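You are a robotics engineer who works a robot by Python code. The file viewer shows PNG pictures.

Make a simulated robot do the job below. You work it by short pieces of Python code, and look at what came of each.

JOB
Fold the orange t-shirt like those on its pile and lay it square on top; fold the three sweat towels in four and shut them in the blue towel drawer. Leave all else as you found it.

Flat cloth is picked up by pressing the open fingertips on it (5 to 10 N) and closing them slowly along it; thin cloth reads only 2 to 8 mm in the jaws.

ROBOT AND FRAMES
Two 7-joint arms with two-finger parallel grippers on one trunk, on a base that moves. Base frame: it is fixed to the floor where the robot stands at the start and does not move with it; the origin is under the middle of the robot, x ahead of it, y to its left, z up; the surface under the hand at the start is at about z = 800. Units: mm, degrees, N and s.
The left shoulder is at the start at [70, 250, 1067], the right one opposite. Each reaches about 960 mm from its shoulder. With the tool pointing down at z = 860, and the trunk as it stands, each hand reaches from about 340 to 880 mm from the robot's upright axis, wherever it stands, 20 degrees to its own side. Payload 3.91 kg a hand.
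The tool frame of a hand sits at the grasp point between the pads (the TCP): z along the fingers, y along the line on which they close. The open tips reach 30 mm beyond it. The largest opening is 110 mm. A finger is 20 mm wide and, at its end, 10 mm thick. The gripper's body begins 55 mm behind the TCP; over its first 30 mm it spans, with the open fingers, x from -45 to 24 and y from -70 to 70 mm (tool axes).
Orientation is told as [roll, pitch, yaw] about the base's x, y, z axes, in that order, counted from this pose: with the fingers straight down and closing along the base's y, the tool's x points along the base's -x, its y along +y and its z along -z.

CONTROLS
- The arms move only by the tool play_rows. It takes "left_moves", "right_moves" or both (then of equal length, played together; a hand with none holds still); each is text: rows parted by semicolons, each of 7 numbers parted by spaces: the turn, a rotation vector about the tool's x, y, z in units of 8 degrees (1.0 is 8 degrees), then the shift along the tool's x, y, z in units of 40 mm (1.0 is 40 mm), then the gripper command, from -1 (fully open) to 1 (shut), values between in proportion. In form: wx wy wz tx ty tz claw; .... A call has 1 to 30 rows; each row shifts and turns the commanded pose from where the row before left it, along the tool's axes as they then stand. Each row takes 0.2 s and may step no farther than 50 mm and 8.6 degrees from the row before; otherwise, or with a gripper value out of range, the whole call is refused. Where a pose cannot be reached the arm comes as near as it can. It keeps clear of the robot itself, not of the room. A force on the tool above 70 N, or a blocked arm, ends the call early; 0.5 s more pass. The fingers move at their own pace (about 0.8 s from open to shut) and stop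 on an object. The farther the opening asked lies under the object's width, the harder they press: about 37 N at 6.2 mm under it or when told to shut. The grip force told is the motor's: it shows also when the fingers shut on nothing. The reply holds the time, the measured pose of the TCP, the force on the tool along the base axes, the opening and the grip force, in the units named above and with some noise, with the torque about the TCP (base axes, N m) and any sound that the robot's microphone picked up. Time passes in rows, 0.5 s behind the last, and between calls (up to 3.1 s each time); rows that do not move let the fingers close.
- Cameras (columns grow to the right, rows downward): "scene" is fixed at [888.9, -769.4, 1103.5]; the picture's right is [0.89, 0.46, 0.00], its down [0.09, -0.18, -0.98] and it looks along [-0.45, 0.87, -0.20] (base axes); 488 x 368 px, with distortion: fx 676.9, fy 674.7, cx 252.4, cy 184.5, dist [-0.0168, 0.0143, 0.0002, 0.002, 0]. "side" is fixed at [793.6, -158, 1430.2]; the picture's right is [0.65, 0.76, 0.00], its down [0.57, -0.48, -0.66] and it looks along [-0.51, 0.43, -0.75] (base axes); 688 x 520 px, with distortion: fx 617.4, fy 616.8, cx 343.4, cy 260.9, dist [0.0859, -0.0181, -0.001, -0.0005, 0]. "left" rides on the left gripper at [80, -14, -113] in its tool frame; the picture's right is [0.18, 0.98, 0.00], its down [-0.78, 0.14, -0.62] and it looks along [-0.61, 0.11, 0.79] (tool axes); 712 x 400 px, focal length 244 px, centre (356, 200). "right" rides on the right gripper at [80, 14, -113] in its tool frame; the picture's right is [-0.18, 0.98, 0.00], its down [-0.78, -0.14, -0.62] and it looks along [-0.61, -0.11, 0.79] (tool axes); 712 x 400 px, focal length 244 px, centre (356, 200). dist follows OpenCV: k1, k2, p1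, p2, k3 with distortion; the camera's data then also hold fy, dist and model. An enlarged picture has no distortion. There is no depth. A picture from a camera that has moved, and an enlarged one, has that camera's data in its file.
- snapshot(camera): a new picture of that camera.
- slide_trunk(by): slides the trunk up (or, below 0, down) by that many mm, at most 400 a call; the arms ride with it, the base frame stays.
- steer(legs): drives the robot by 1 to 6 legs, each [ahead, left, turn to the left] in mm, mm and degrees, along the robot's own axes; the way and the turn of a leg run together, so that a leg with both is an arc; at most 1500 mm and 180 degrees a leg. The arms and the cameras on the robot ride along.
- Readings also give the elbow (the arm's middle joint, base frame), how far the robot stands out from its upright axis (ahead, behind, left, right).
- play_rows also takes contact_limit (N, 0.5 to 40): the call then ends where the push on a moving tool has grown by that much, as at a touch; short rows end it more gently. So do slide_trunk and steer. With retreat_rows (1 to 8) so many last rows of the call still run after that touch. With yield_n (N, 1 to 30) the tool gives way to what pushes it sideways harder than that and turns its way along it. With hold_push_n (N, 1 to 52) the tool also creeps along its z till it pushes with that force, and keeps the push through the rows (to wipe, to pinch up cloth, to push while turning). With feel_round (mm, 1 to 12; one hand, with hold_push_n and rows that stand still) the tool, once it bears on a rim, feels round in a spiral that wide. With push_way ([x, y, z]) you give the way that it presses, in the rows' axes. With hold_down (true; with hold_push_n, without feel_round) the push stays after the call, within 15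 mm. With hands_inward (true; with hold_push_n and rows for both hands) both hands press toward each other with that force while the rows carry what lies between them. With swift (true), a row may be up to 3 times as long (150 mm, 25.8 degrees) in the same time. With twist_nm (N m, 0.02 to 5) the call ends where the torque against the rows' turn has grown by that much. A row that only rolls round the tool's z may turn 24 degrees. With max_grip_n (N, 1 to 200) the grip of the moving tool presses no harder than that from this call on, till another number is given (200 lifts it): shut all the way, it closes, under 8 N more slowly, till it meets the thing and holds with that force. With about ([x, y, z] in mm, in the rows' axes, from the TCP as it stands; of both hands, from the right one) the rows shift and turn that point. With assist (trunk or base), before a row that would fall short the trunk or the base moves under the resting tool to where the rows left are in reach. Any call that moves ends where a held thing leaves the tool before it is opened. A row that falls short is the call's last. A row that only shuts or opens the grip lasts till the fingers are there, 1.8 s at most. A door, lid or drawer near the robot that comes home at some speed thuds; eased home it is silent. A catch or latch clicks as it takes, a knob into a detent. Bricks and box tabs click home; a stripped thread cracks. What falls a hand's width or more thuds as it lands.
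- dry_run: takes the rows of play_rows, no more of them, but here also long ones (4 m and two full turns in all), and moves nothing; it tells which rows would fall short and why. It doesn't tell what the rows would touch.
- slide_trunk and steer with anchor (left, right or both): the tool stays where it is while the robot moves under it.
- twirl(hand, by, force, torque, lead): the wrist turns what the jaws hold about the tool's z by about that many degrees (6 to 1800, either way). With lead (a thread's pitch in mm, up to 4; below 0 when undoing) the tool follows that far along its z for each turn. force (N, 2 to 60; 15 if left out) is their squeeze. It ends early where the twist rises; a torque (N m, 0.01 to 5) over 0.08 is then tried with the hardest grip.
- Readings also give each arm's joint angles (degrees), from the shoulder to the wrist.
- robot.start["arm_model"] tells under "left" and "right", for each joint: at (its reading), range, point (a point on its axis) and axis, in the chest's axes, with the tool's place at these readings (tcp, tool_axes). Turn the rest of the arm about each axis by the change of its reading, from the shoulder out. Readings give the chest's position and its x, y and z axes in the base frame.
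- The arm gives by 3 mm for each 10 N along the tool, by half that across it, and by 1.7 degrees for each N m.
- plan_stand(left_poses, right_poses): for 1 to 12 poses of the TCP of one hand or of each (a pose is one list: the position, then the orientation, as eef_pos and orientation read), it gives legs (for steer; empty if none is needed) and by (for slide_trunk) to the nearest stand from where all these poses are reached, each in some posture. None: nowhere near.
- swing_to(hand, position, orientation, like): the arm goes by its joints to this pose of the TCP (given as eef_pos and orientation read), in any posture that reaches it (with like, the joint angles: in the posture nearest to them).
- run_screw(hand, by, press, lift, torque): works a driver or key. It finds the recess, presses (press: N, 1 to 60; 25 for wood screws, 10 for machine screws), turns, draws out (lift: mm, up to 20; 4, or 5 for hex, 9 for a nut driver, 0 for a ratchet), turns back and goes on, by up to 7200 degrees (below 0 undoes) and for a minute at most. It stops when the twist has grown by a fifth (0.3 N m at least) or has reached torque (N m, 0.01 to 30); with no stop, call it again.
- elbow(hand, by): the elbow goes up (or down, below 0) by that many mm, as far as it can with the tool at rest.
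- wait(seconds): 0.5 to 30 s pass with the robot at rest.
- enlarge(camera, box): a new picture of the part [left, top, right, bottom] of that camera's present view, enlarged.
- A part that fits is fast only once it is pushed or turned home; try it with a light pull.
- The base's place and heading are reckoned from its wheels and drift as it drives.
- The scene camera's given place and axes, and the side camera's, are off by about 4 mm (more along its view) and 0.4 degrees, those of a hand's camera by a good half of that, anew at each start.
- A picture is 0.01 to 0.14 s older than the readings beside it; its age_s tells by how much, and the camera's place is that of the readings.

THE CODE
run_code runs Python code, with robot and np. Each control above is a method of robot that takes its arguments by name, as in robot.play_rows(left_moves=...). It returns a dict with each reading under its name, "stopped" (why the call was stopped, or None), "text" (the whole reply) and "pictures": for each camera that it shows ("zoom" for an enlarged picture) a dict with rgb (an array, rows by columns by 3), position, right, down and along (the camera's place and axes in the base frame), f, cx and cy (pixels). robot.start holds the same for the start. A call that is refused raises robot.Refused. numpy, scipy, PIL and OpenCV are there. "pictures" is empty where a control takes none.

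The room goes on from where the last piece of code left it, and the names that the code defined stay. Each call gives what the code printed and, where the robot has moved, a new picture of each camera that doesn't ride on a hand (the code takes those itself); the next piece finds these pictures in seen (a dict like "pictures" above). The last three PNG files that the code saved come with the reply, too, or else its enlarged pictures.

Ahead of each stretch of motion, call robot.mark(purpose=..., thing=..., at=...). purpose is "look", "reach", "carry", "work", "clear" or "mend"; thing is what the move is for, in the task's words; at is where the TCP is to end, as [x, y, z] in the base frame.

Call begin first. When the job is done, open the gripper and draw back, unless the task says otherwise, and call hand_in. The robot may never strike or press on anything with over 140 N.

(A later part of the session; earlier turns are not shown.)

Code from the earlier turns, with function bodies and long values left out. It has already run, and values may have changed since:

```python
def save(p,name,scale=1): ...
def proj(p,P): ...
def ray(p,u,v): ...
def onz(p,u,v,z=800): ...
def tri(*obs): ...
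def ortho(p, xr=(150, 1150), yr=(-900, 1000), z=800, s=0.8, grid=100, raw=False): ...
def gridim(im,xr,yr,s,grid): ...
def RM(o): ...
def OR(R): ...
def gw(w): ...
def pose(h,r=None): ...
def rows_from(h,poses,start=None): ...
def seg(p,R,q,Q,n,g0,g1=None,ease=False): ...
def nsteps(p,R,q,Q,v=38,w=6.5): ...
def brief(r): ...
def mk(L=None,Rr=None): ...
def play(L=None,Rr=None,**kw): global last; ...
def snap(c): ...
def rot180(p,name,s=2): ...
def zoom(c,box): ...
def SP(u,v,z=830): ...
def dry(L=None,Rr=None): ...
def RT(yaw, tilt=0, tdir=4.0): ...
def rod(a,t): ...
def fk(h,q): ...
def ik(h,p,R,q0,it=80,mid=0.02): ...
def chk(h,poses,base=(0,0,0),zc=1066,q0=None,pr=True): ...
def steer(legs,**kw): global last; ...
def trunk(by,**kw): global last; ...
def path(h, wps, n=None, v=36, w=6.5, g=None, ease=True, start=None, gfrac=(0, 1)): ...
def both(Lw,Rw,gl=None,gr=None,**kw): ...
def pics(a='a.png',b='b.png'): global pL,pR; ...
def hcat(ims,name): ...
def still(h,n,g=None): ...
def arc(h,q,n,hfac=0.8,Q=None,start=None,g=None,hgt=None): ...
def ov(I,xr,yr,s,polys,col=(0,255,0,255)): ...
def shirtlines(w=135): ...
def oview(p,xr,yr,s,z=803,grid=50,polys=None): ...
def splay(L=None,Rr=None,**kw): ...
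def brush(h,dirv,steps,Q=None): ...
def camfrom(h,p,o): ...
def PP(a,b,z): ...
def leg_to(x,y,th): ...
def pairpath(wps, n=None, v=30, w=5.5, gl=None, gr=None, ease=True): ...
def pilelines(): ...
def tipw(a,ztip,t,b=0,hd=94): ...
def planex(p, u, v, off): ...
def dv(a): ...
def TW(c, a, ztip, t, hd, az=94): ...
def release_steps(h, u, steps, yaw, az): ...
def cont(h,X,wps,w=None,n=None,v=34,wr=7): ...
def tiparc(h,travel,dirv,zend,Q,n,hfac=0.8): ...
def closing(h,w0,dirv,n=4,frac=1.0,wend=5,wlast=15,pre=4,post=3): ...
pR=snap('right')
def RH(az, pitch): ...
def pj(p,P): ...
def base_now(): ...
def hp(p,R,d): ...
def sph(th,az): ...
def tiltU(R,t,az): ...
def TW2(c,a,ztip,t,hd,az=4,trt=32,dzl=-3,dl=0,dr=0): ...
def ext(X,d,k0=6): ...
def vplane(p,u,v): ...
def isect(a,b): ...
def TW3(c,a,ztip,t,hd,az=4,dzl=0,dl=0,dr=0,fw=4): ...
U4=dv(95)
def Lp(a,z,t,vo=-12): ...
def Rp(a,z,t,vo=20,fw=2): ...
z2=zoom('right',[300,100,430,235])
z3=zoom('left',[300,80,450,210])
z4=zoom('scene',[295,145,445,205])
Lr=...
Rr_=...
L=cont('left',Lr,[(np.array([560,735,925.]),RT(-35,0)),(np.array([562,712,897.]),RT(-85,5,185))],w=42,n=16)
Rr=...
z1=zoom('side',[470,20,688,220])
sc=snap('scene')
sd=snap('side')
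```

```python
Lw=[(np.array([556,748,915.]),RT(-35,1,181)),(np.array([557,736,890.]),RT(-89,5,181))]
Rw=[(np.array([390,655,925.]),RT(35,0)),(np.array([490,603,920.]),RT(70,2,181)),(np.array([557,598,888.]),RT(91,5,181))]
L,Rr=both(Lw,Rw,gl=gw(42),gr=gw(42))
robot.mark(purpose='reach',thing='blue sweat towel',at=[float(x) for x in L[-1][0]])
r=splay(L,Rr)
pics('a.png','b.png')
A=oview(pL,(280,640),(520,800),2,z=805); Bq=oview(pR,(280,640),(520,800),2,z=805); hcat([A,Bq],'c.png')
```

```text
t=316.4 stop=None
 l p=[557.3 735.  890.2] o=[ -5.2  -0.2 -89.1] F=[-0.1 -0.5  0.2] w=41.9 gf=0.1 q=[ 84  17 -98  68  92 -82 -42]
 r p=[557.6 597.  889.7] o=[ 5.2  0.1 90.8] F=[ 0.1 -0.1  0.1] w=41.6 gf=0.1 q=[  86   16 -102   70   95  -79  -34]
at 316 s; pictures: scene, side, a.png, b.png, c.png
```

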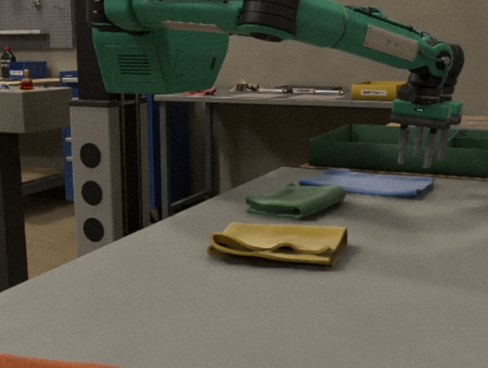

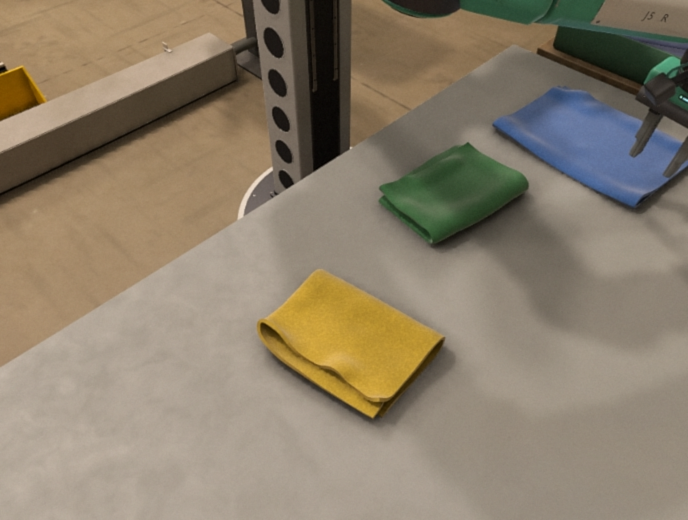

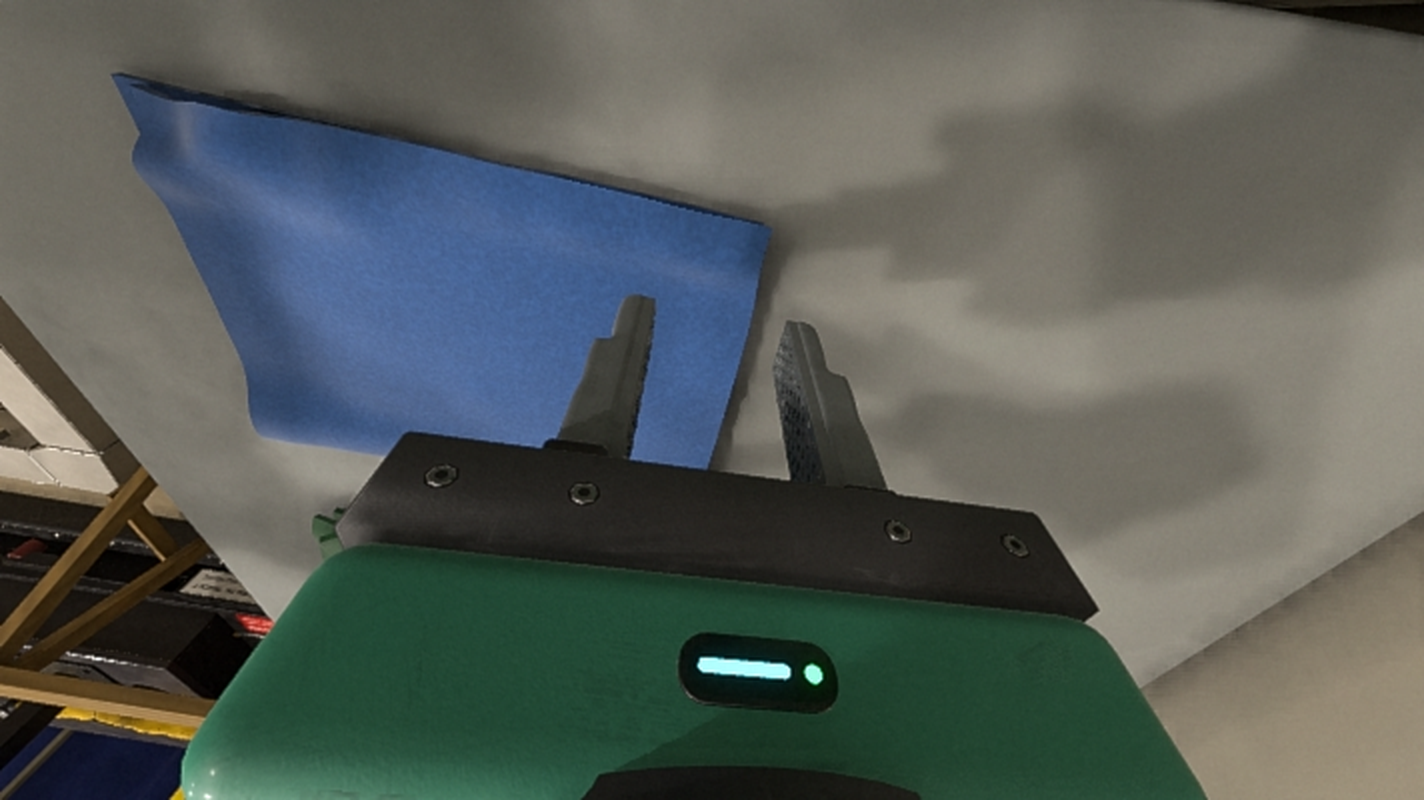

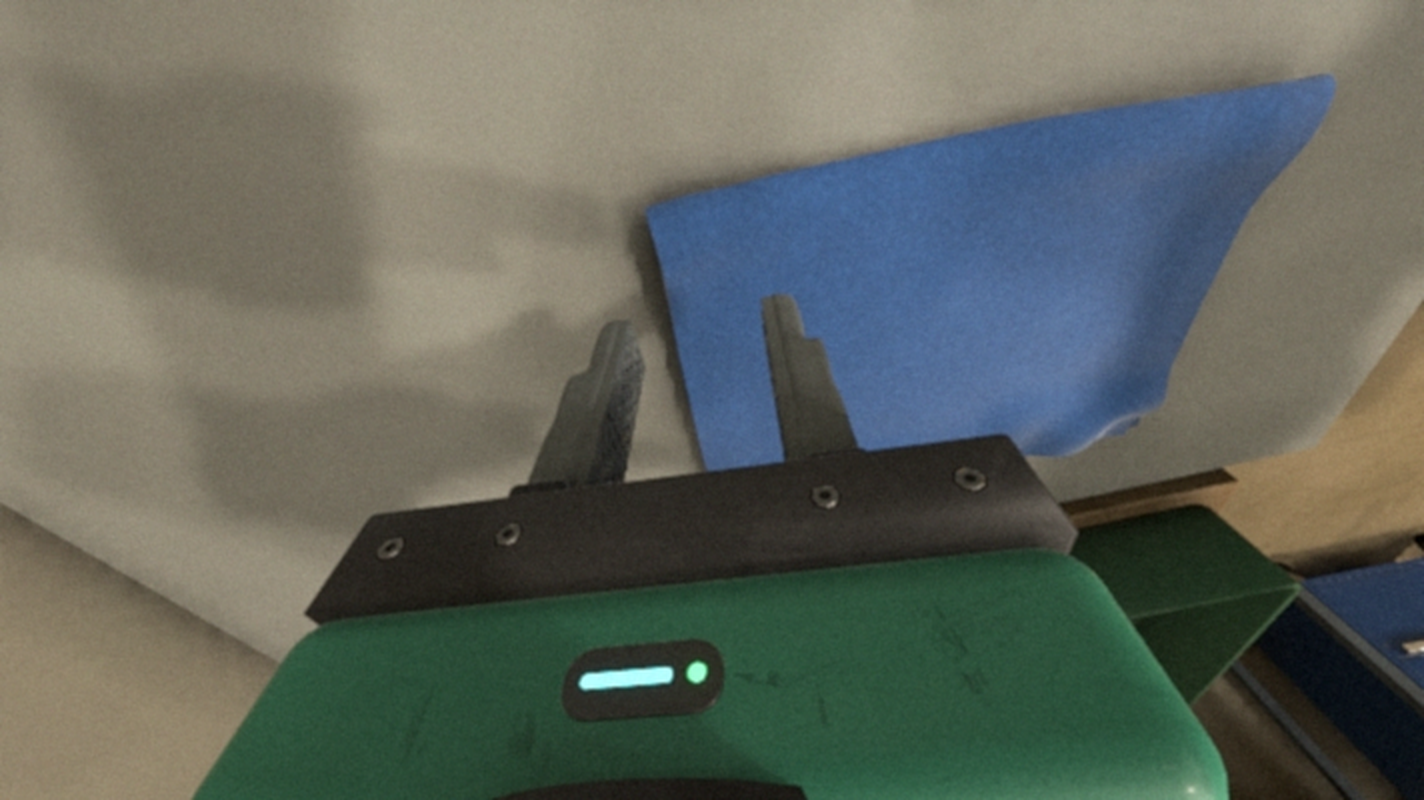

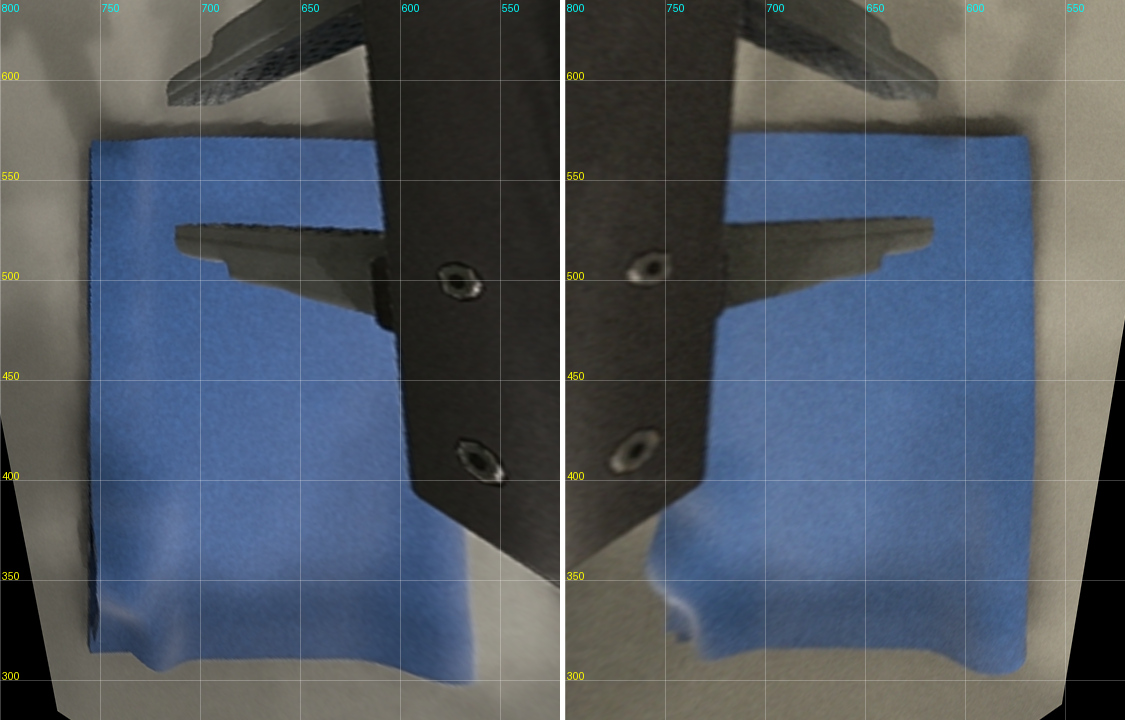

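```python
QL=RT(-90,5,180); QR=RT(90,5,180)
tl=np.array([555,731,807.5]); tr=np.array([556.5,595,804.5])
robot.mark(purpose='reach',thing='blue sweat towel',at=[float(x) for x in tl-QL[:,2]*30])
L,Rr=both([hp(tl+[0,0,18],QL,30),hp(tl,QL,30)],[hp(tr+[0,0,18],QR,30),hp(tr,QR,30)],gl=gw(42),gr=gw(42),v=20)
r=splay(L,Rr)
pics('a.png','b.png')
```

```text
t=318.2 stop=None
 l p=[557.  731.5 837.4] o=[ -4.8   0.  -89.6] F=[ 0.2 -0.5  0.3] w=41.9 gf=0.0 q=[ 79  15 -99  65  89 -78 -43]
 r p=[559.5 594.9 835.2] o=[ 4.9  0.3 90. ] F=[0.4 0.1 0. ] w=41.6 gf=0.1 q=[  81   15 -103   66   92  -76  -34]
at 318 s; pictures: scene, side, a.png, b.png
```

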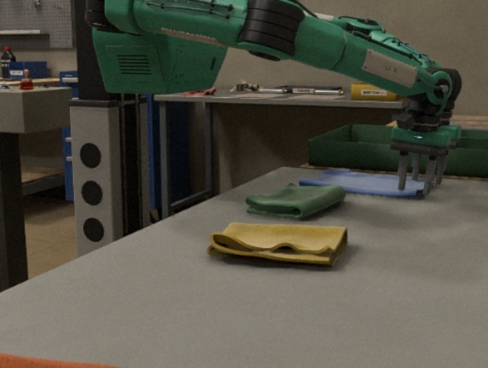

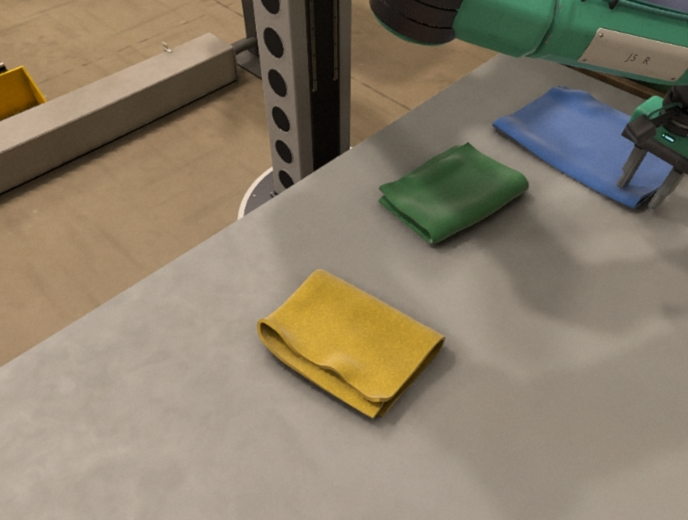

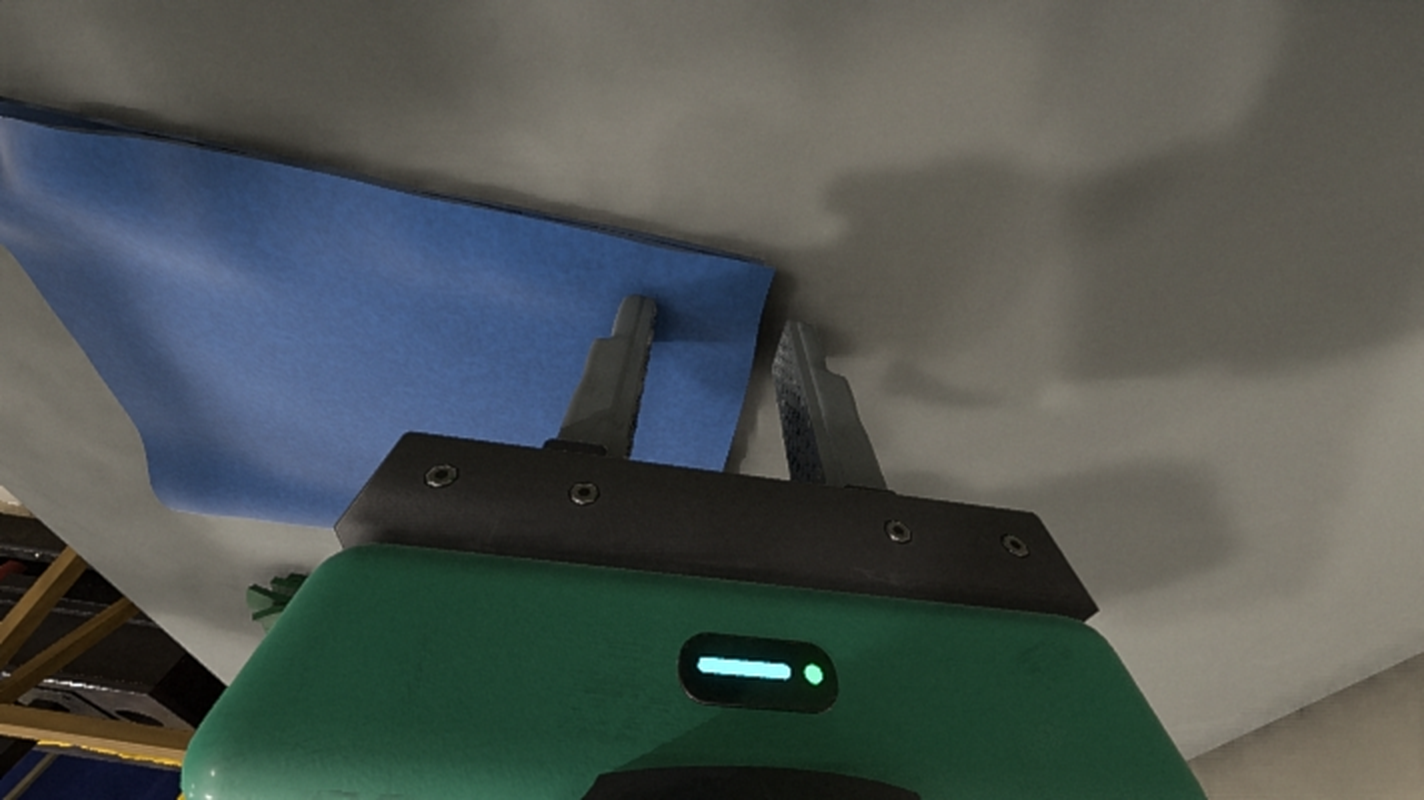

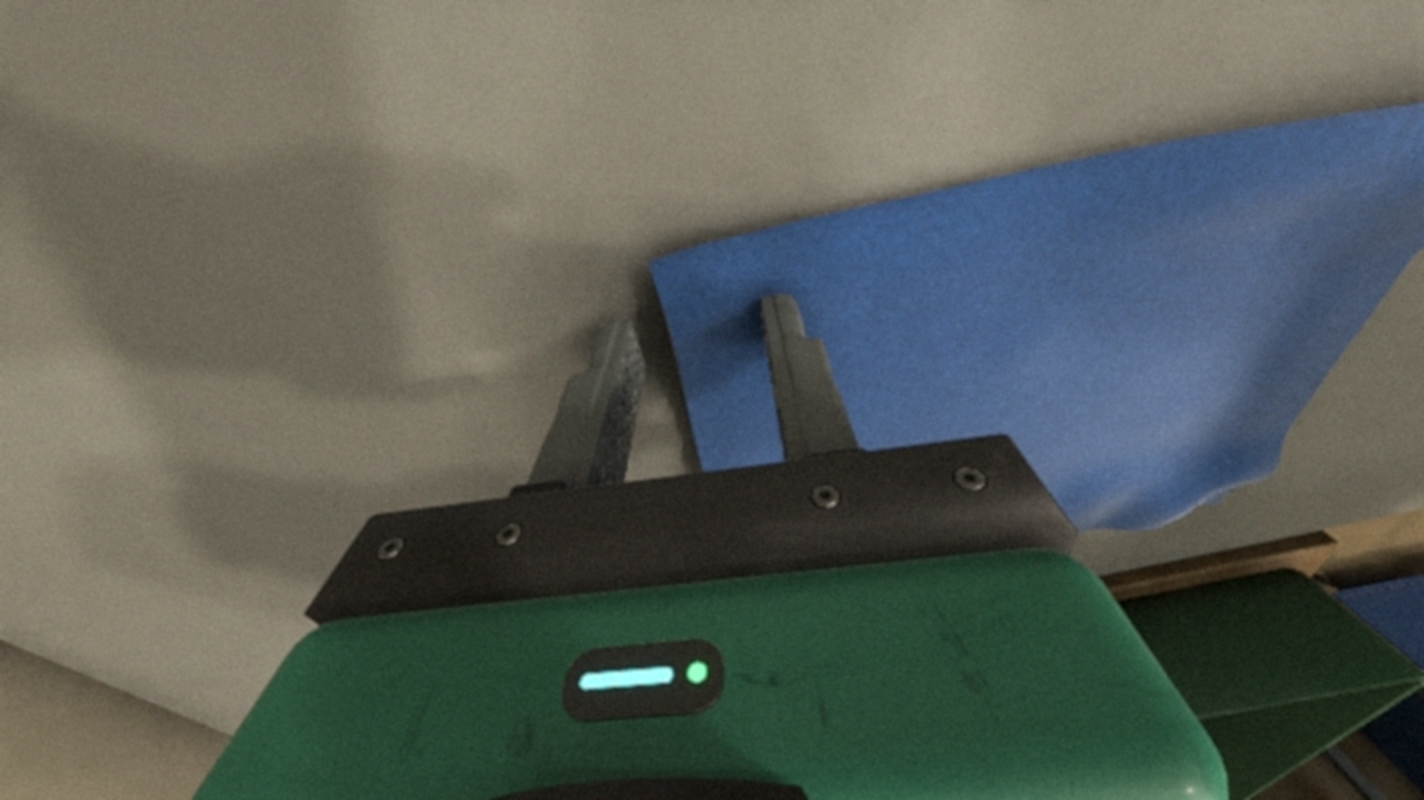

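```python
r=splay(closing('left',42,dv(180)),closing('right',42,dv(180)),hold_push_n=7)
pics('a.png','b.png')
```

```text
t=321.6 stop=None
 l p=[537.7 730.2 833.2] o=[ -4.6   0.  -89.9] F=[ 1.4 -1.9  6.5] w=8.3 gf=33.6 q=[ 79  17 -99  70  88 -78 -40]
 r p=[540.1 595.7 830.8] o=[ 4.8  0.  89.8] F=[0.5 1.4 6.6] w=4.2 gf=37.0 q=[  81   16 -103   71   91  -75  -31]
at 322 s; pictures: scene, side, a.png, b.png
```

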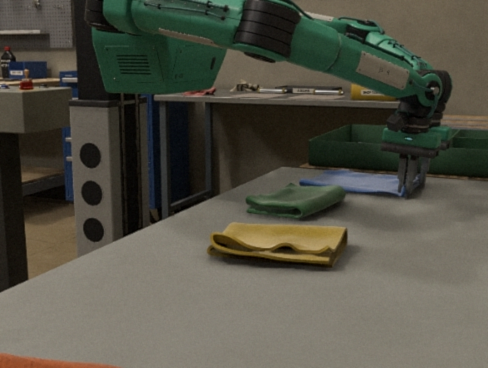

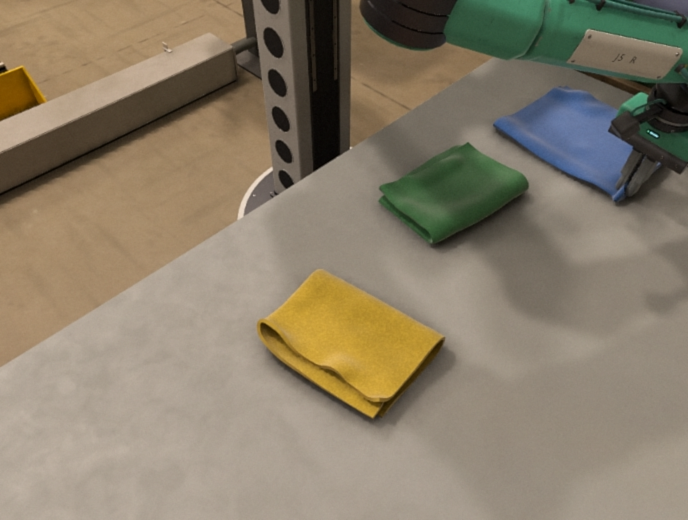

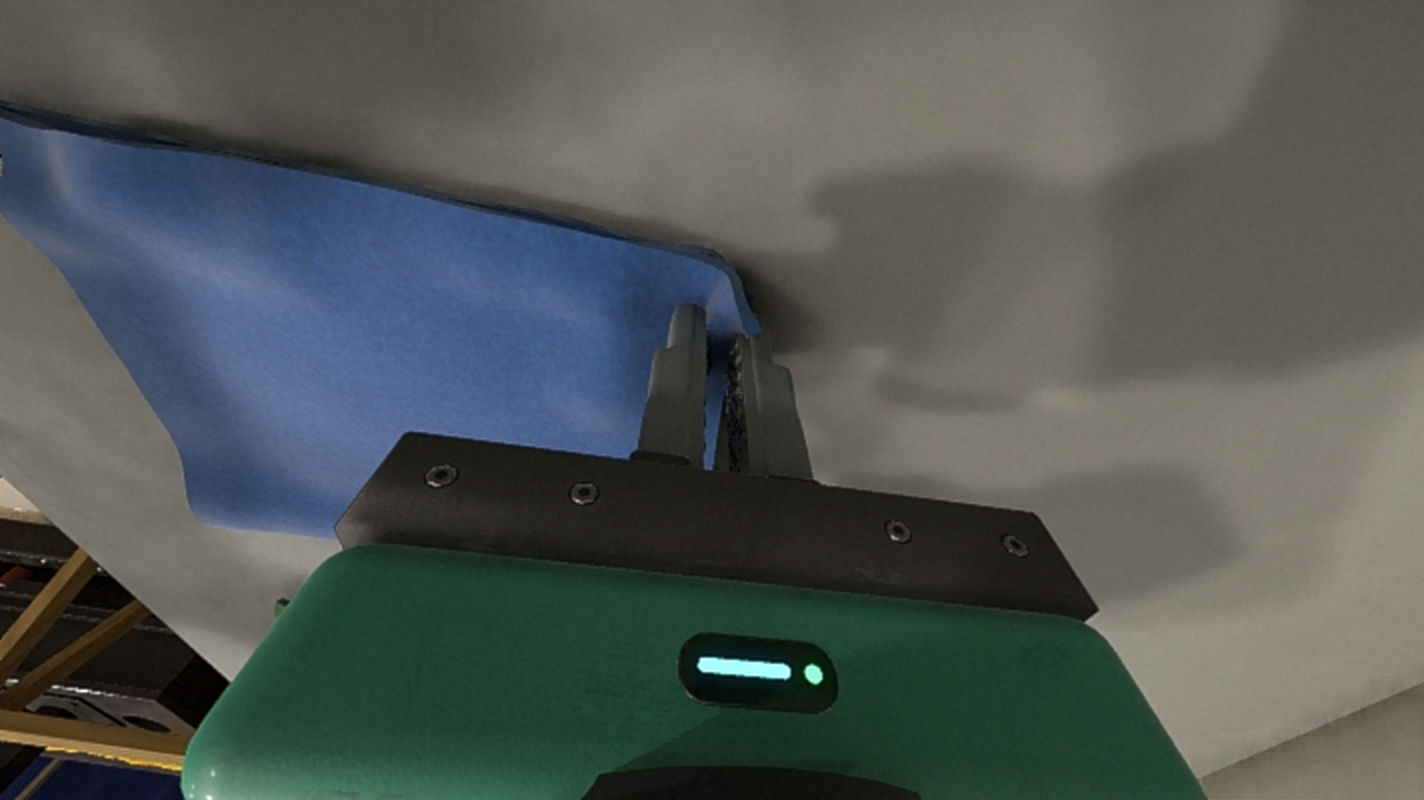

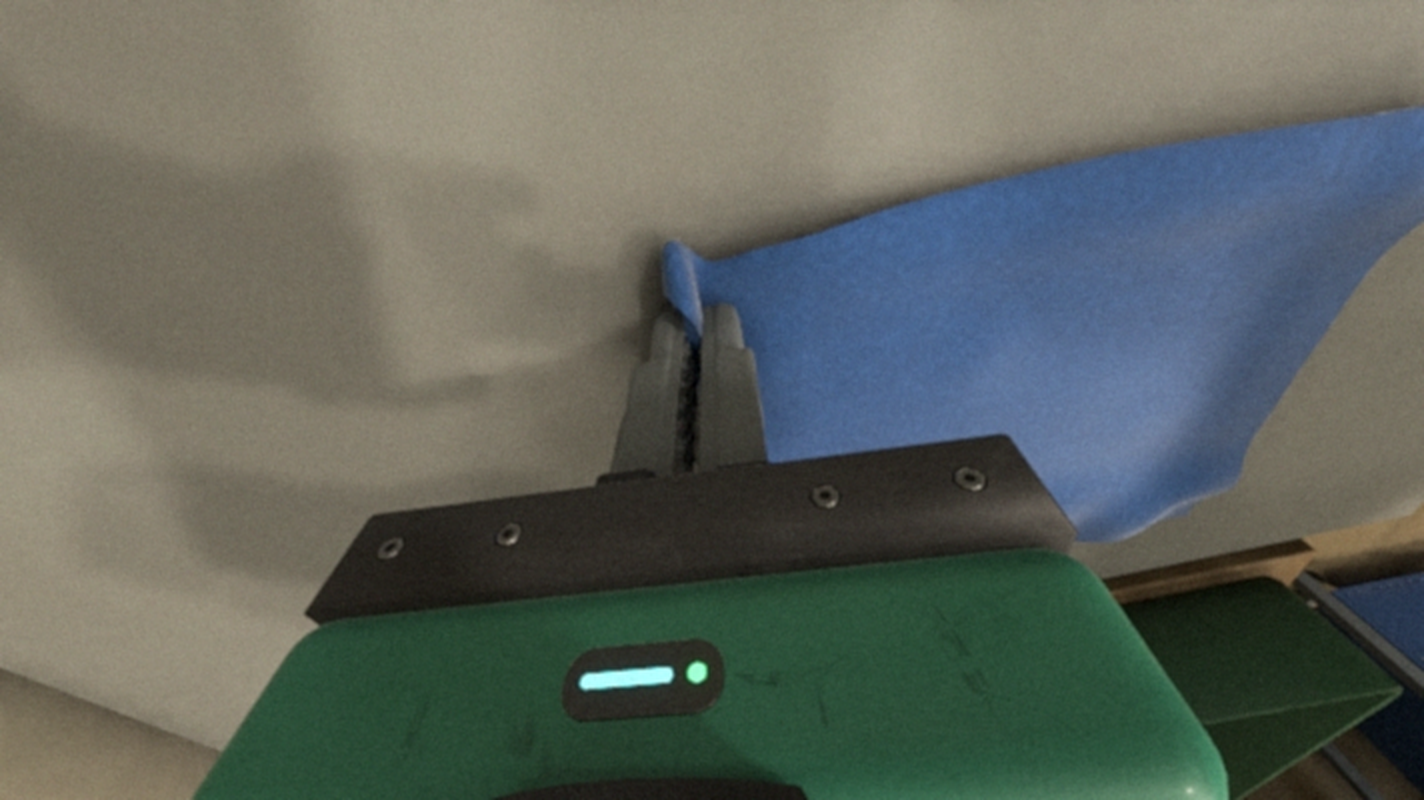

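```python
L=tiparc('left',192,dv(180),825,RT(-90,-6,180),14); Rr=tiparc('right',192,dv(180),823,RT(90,-6,180),14)
print(dry(L,Rr))
robot.mark(purpose='work',thing='blue sweat towel',at=[float(x) for x in L[-1][0]])
r=splay(L[:6],Rr[:6])
LG,RG=L,Rr
pics('a.png','b.png')
z1=zoom('side',[520,70,660,200]); save(z1,'c.png',1.6)
```

```text
every row is in reach
t=323.3 stop=None
 l p=[461.8 730.3 913.5] o=[ -0.5   0.3 -89.8] F=[ 0.5 -3.  -0.3] w=8.3 gf=32.9 q=[ 85  26 -98  95  85 -81 -24]
 r p=[463.1 595.1 910.6] o=[ 0.3 -0.2 90.2] F=[-0.3  3.2  0.4] w=3.8 gf=36.6 q=[  88   24 -102   95   87  -77  -15]
at 323 s; pictures: scene, side, a.png, b.png, c.png
```

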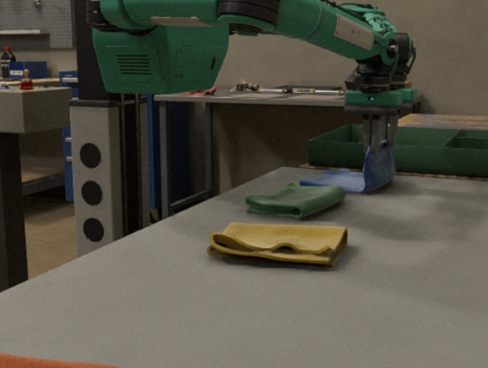

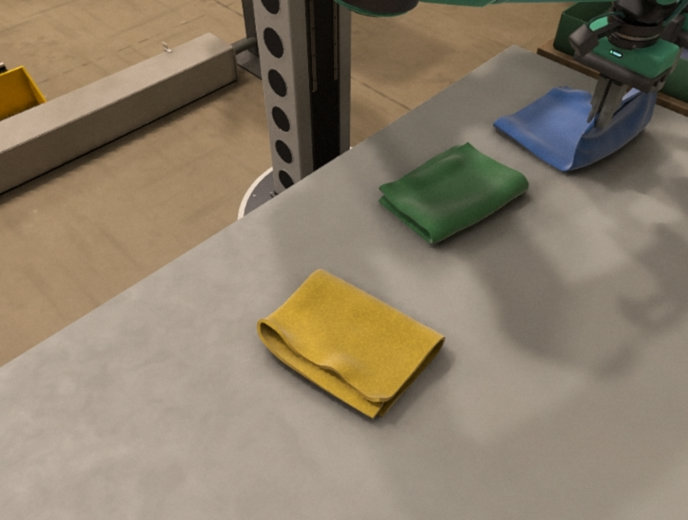

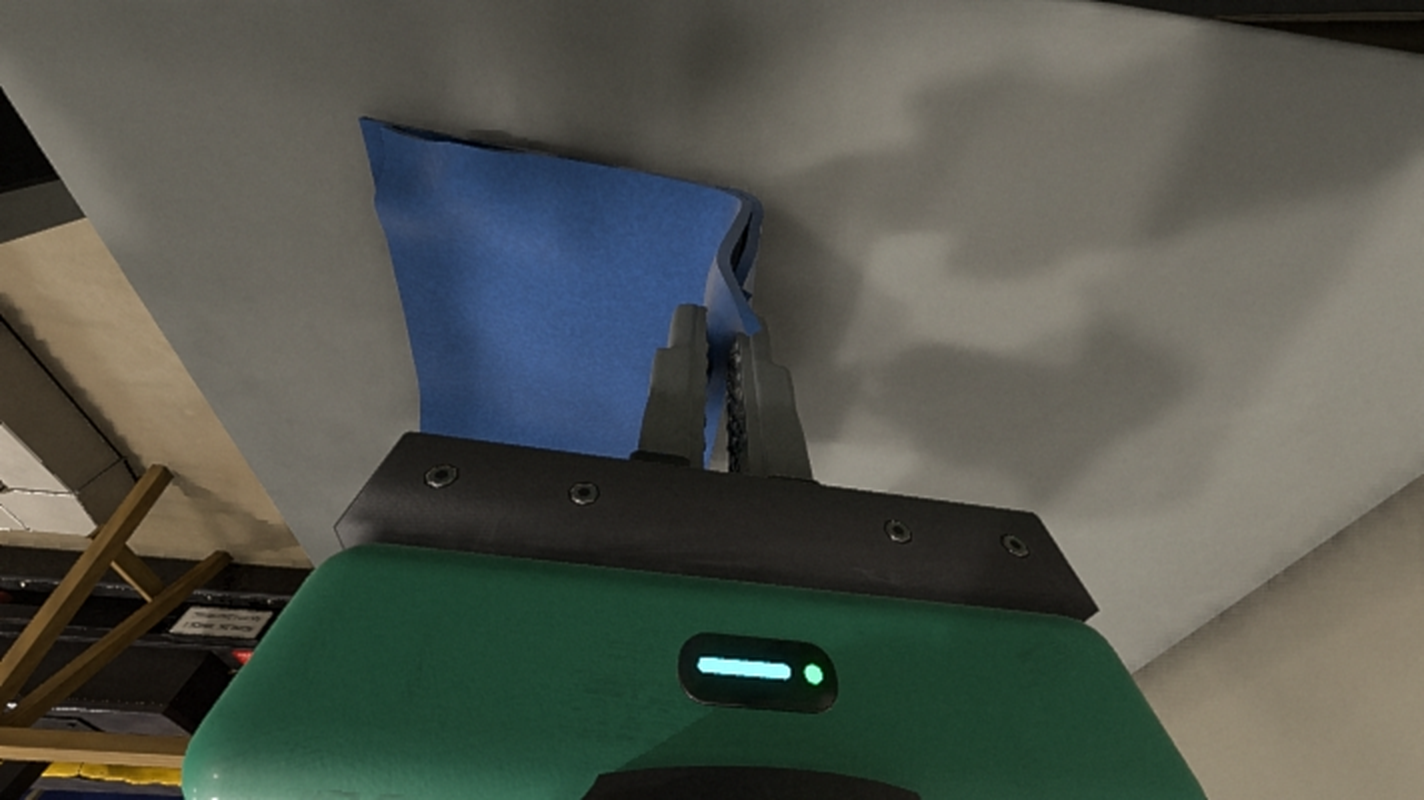

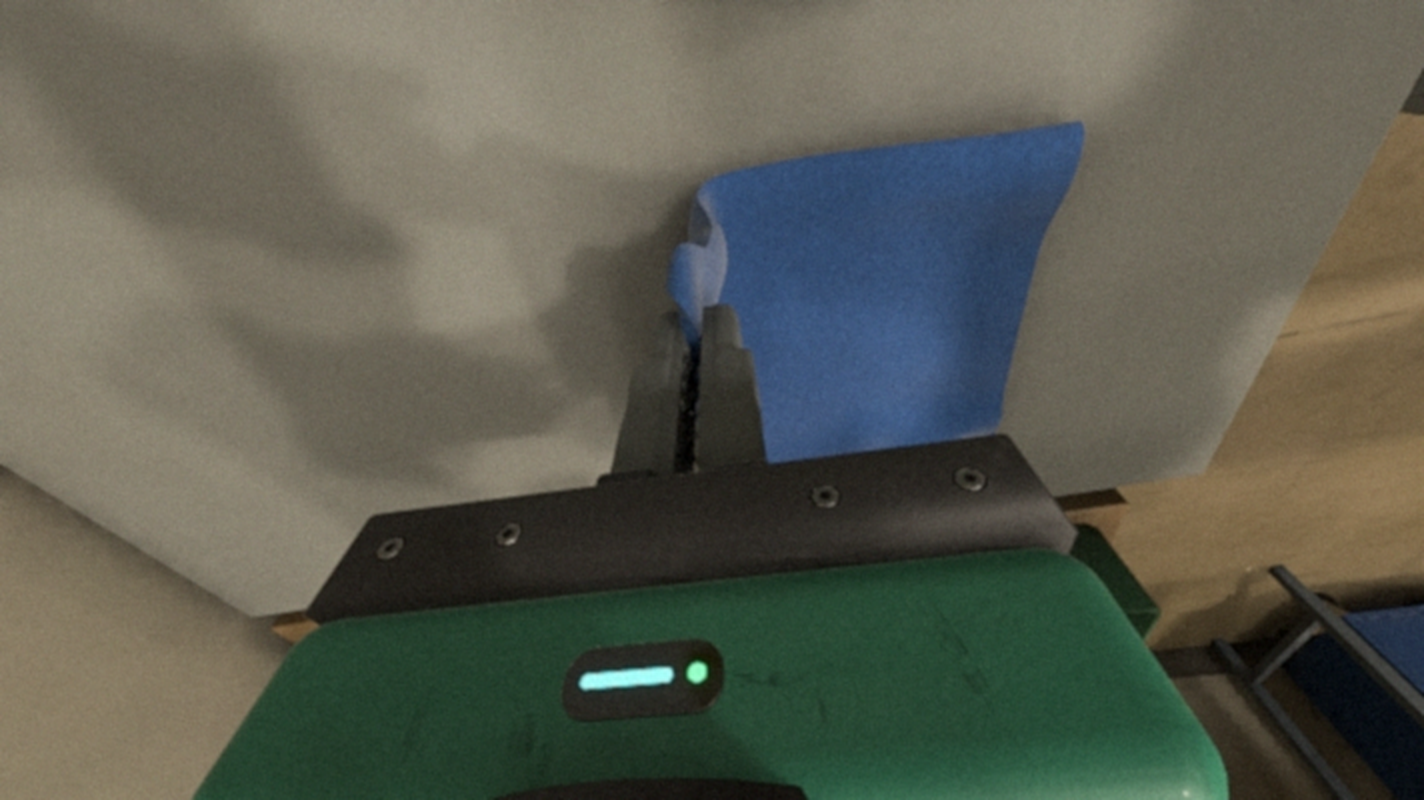

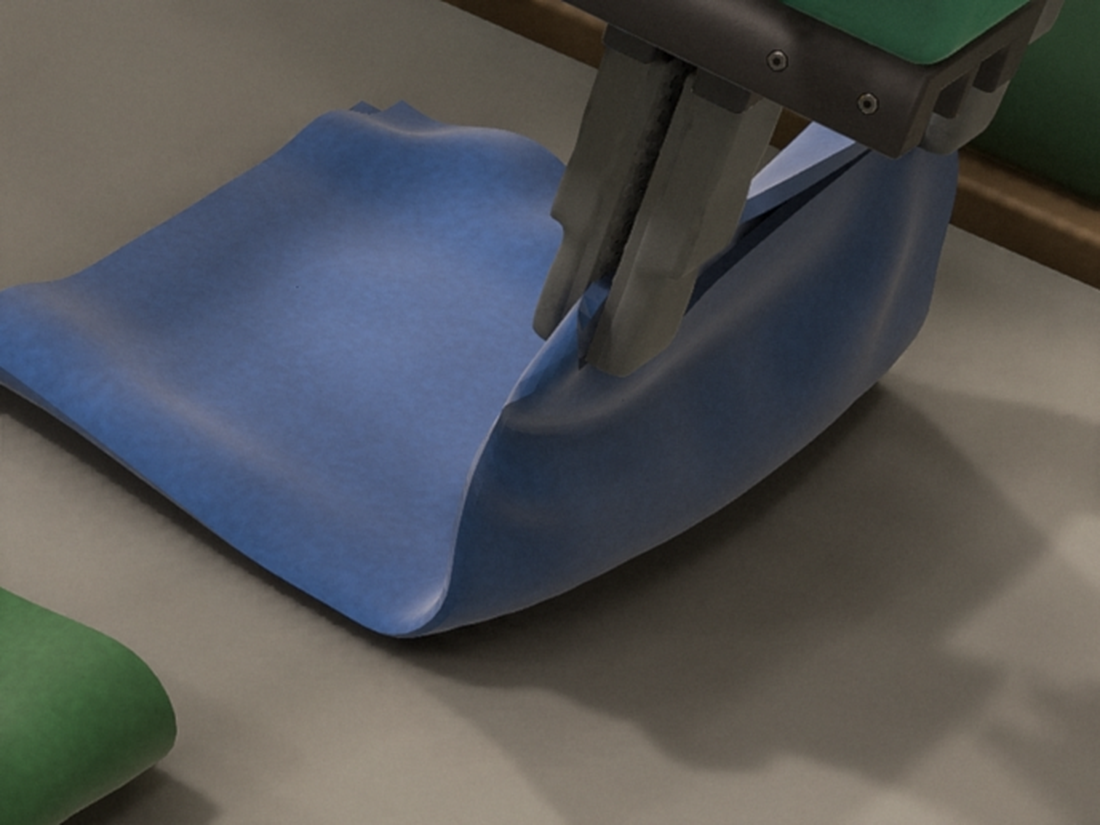

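```python
L=ext(LG,[-2,-2,0]); Rr=ext(RG,[-5,1.5,0])
print(L[-1][0]+L[-1][1][:,2]*30,Rr[-1][0]+Rr[-1][1][:,2]*30)
robot.mark(purpose='work',thing='blue sweat towel',at=[float(x) for x in L[-1][0]])
r=splay(L,Rr)
pics('a.png','b.png')
z1=zoom('side',[480,50,640,190]); save(z1,'c.png',1.6)
```

```text
[341.29403593 728.1958008  825.        ] [340.58967999 597.20876271 823.        ]
t=326.0 stop=None
 l p=[338.1 728.9 854. ] o=[  5.9  -0.3 -90.1] F=[-0.6 -0.3  0.3] w=8.3 gf=32.6 q=[  80   32 -105  118   67  -76   -3]
 r p=[339.2 596.6 851.6] o=[-5.8  0.3 89.8] F=[-0.2  1.   1.4] w=3.8 gf=37.3 q=[  84   25 -110  116   69  -74   10]
at 326 s; pictures: scene, side, a.png, b.png, c.png
```

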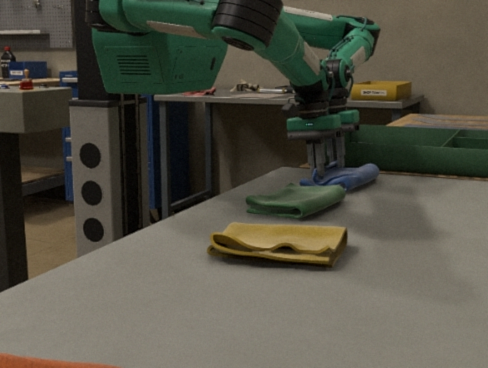

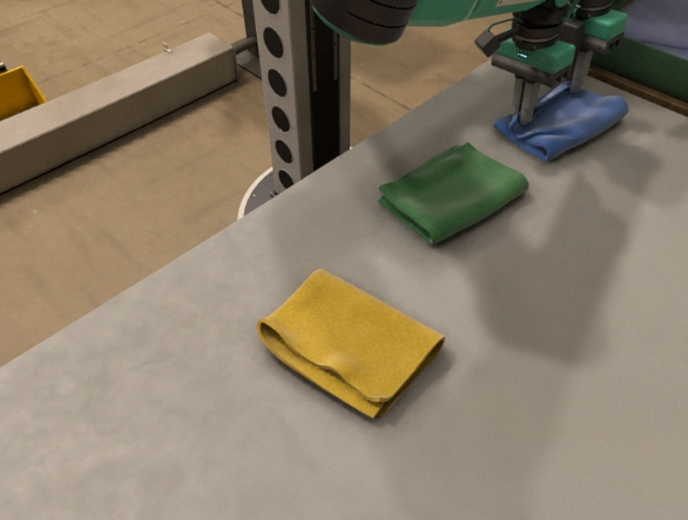

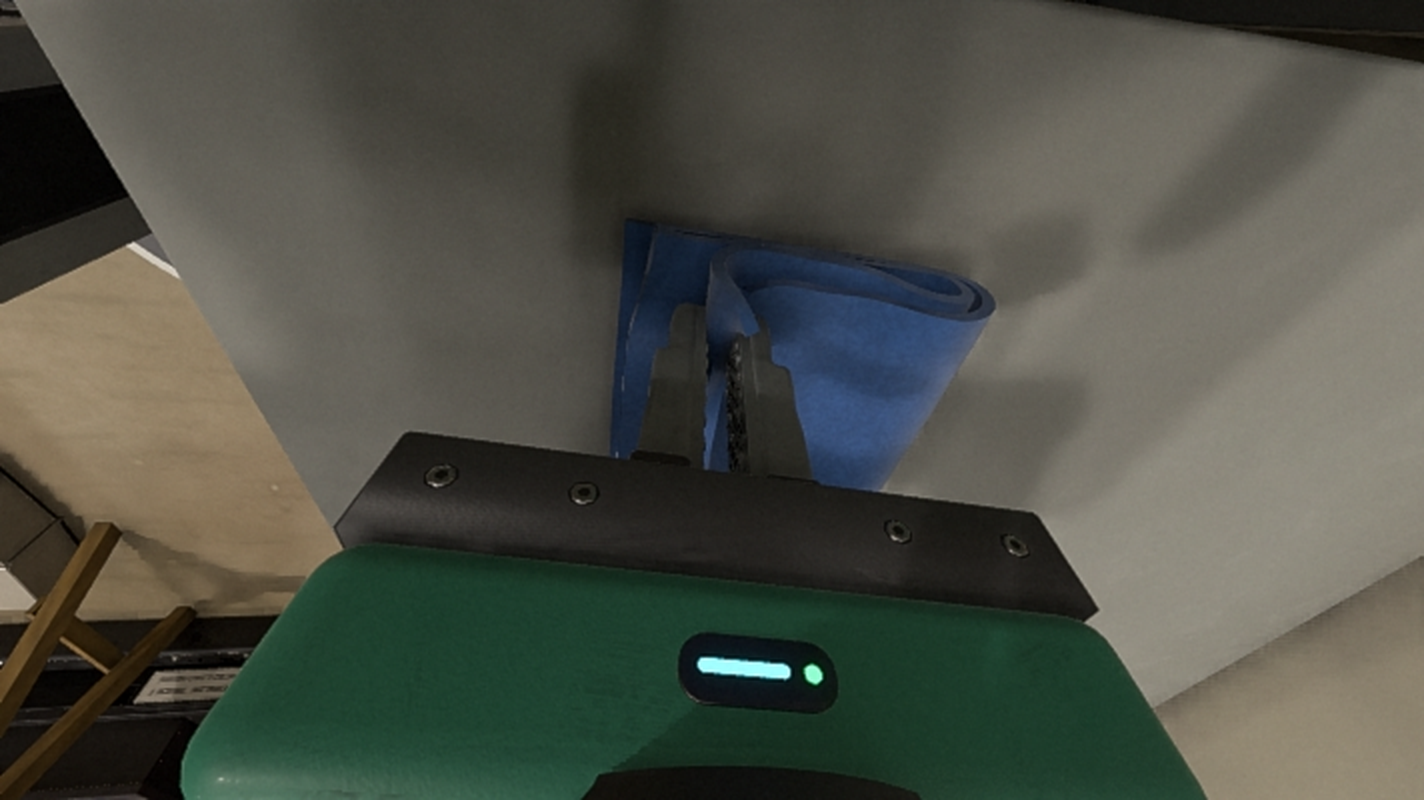

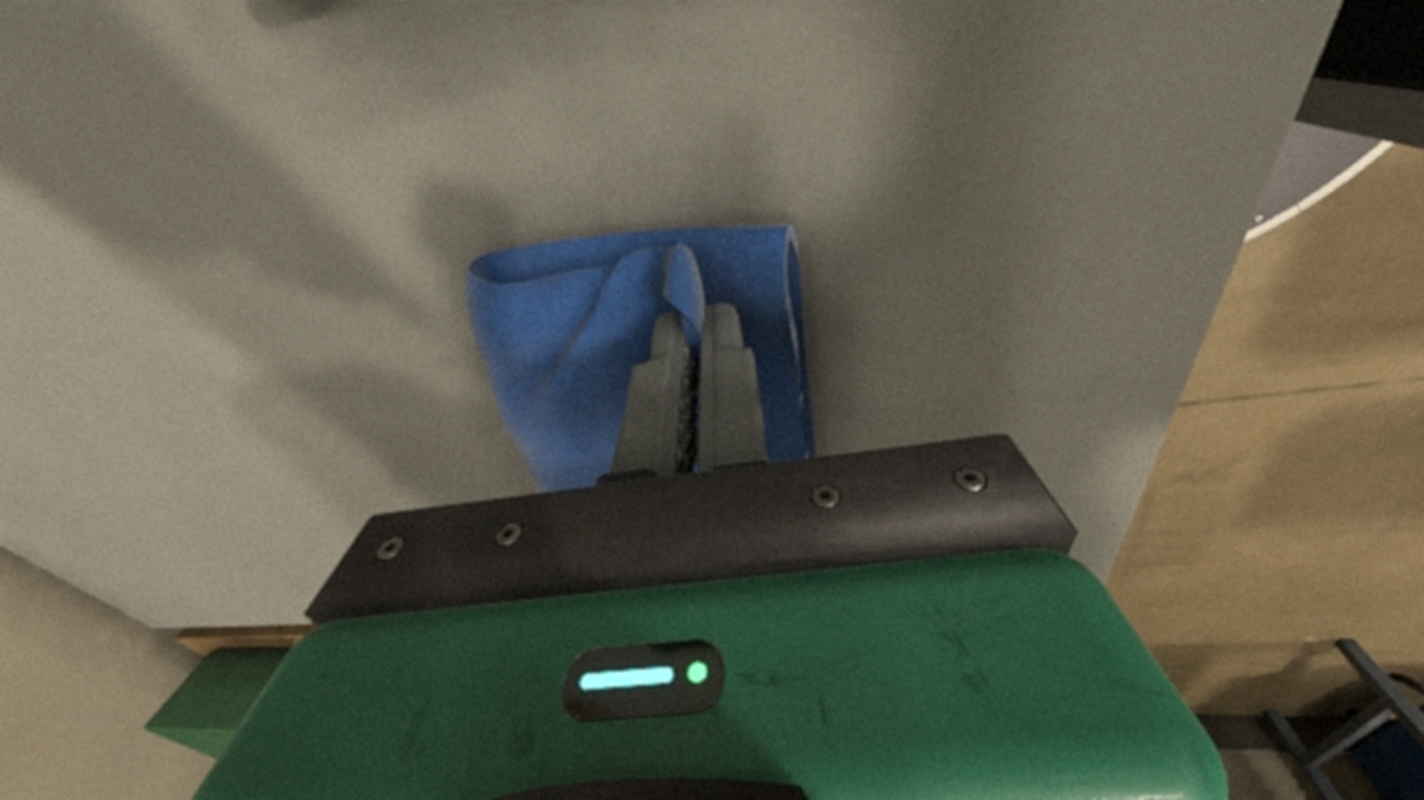

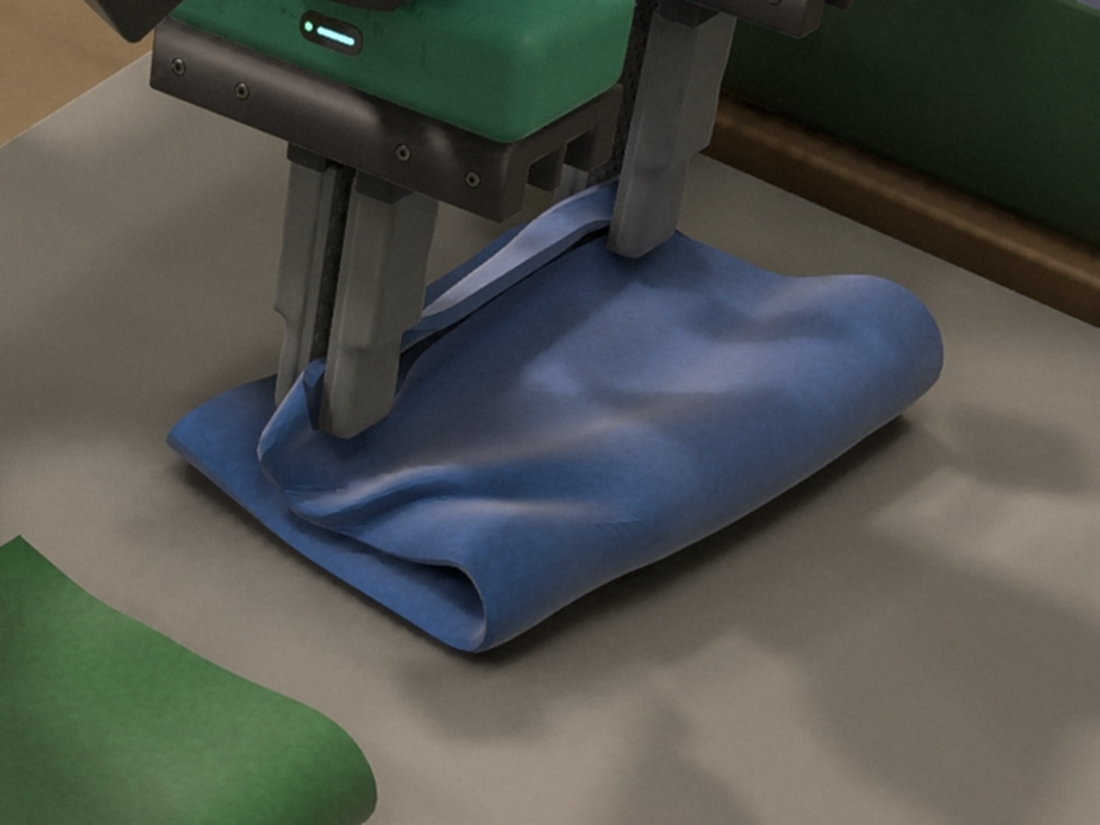

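```python
print(onz(pL,996/2,305/2,813),onz(pL,626/2,219/2,803),onz(pR,468/2,275/2,812),onz(pR,793/2,227/2,806))
za=zoom('left',[290,90,520,250]); save(za,'a.png',1.8)
zb=zoom('right',[220,95,430,250]); save(zb,'b.png',1.8)
```

```text
[447.9347526  744.24598807 813.        ] [310.40058046 752.94390371 803.        ] [425.28351359 569.31121057 812.        ] [312.56872759 571.37882399 806.        ]
at 326 s; pictures: a.png, b.png
```

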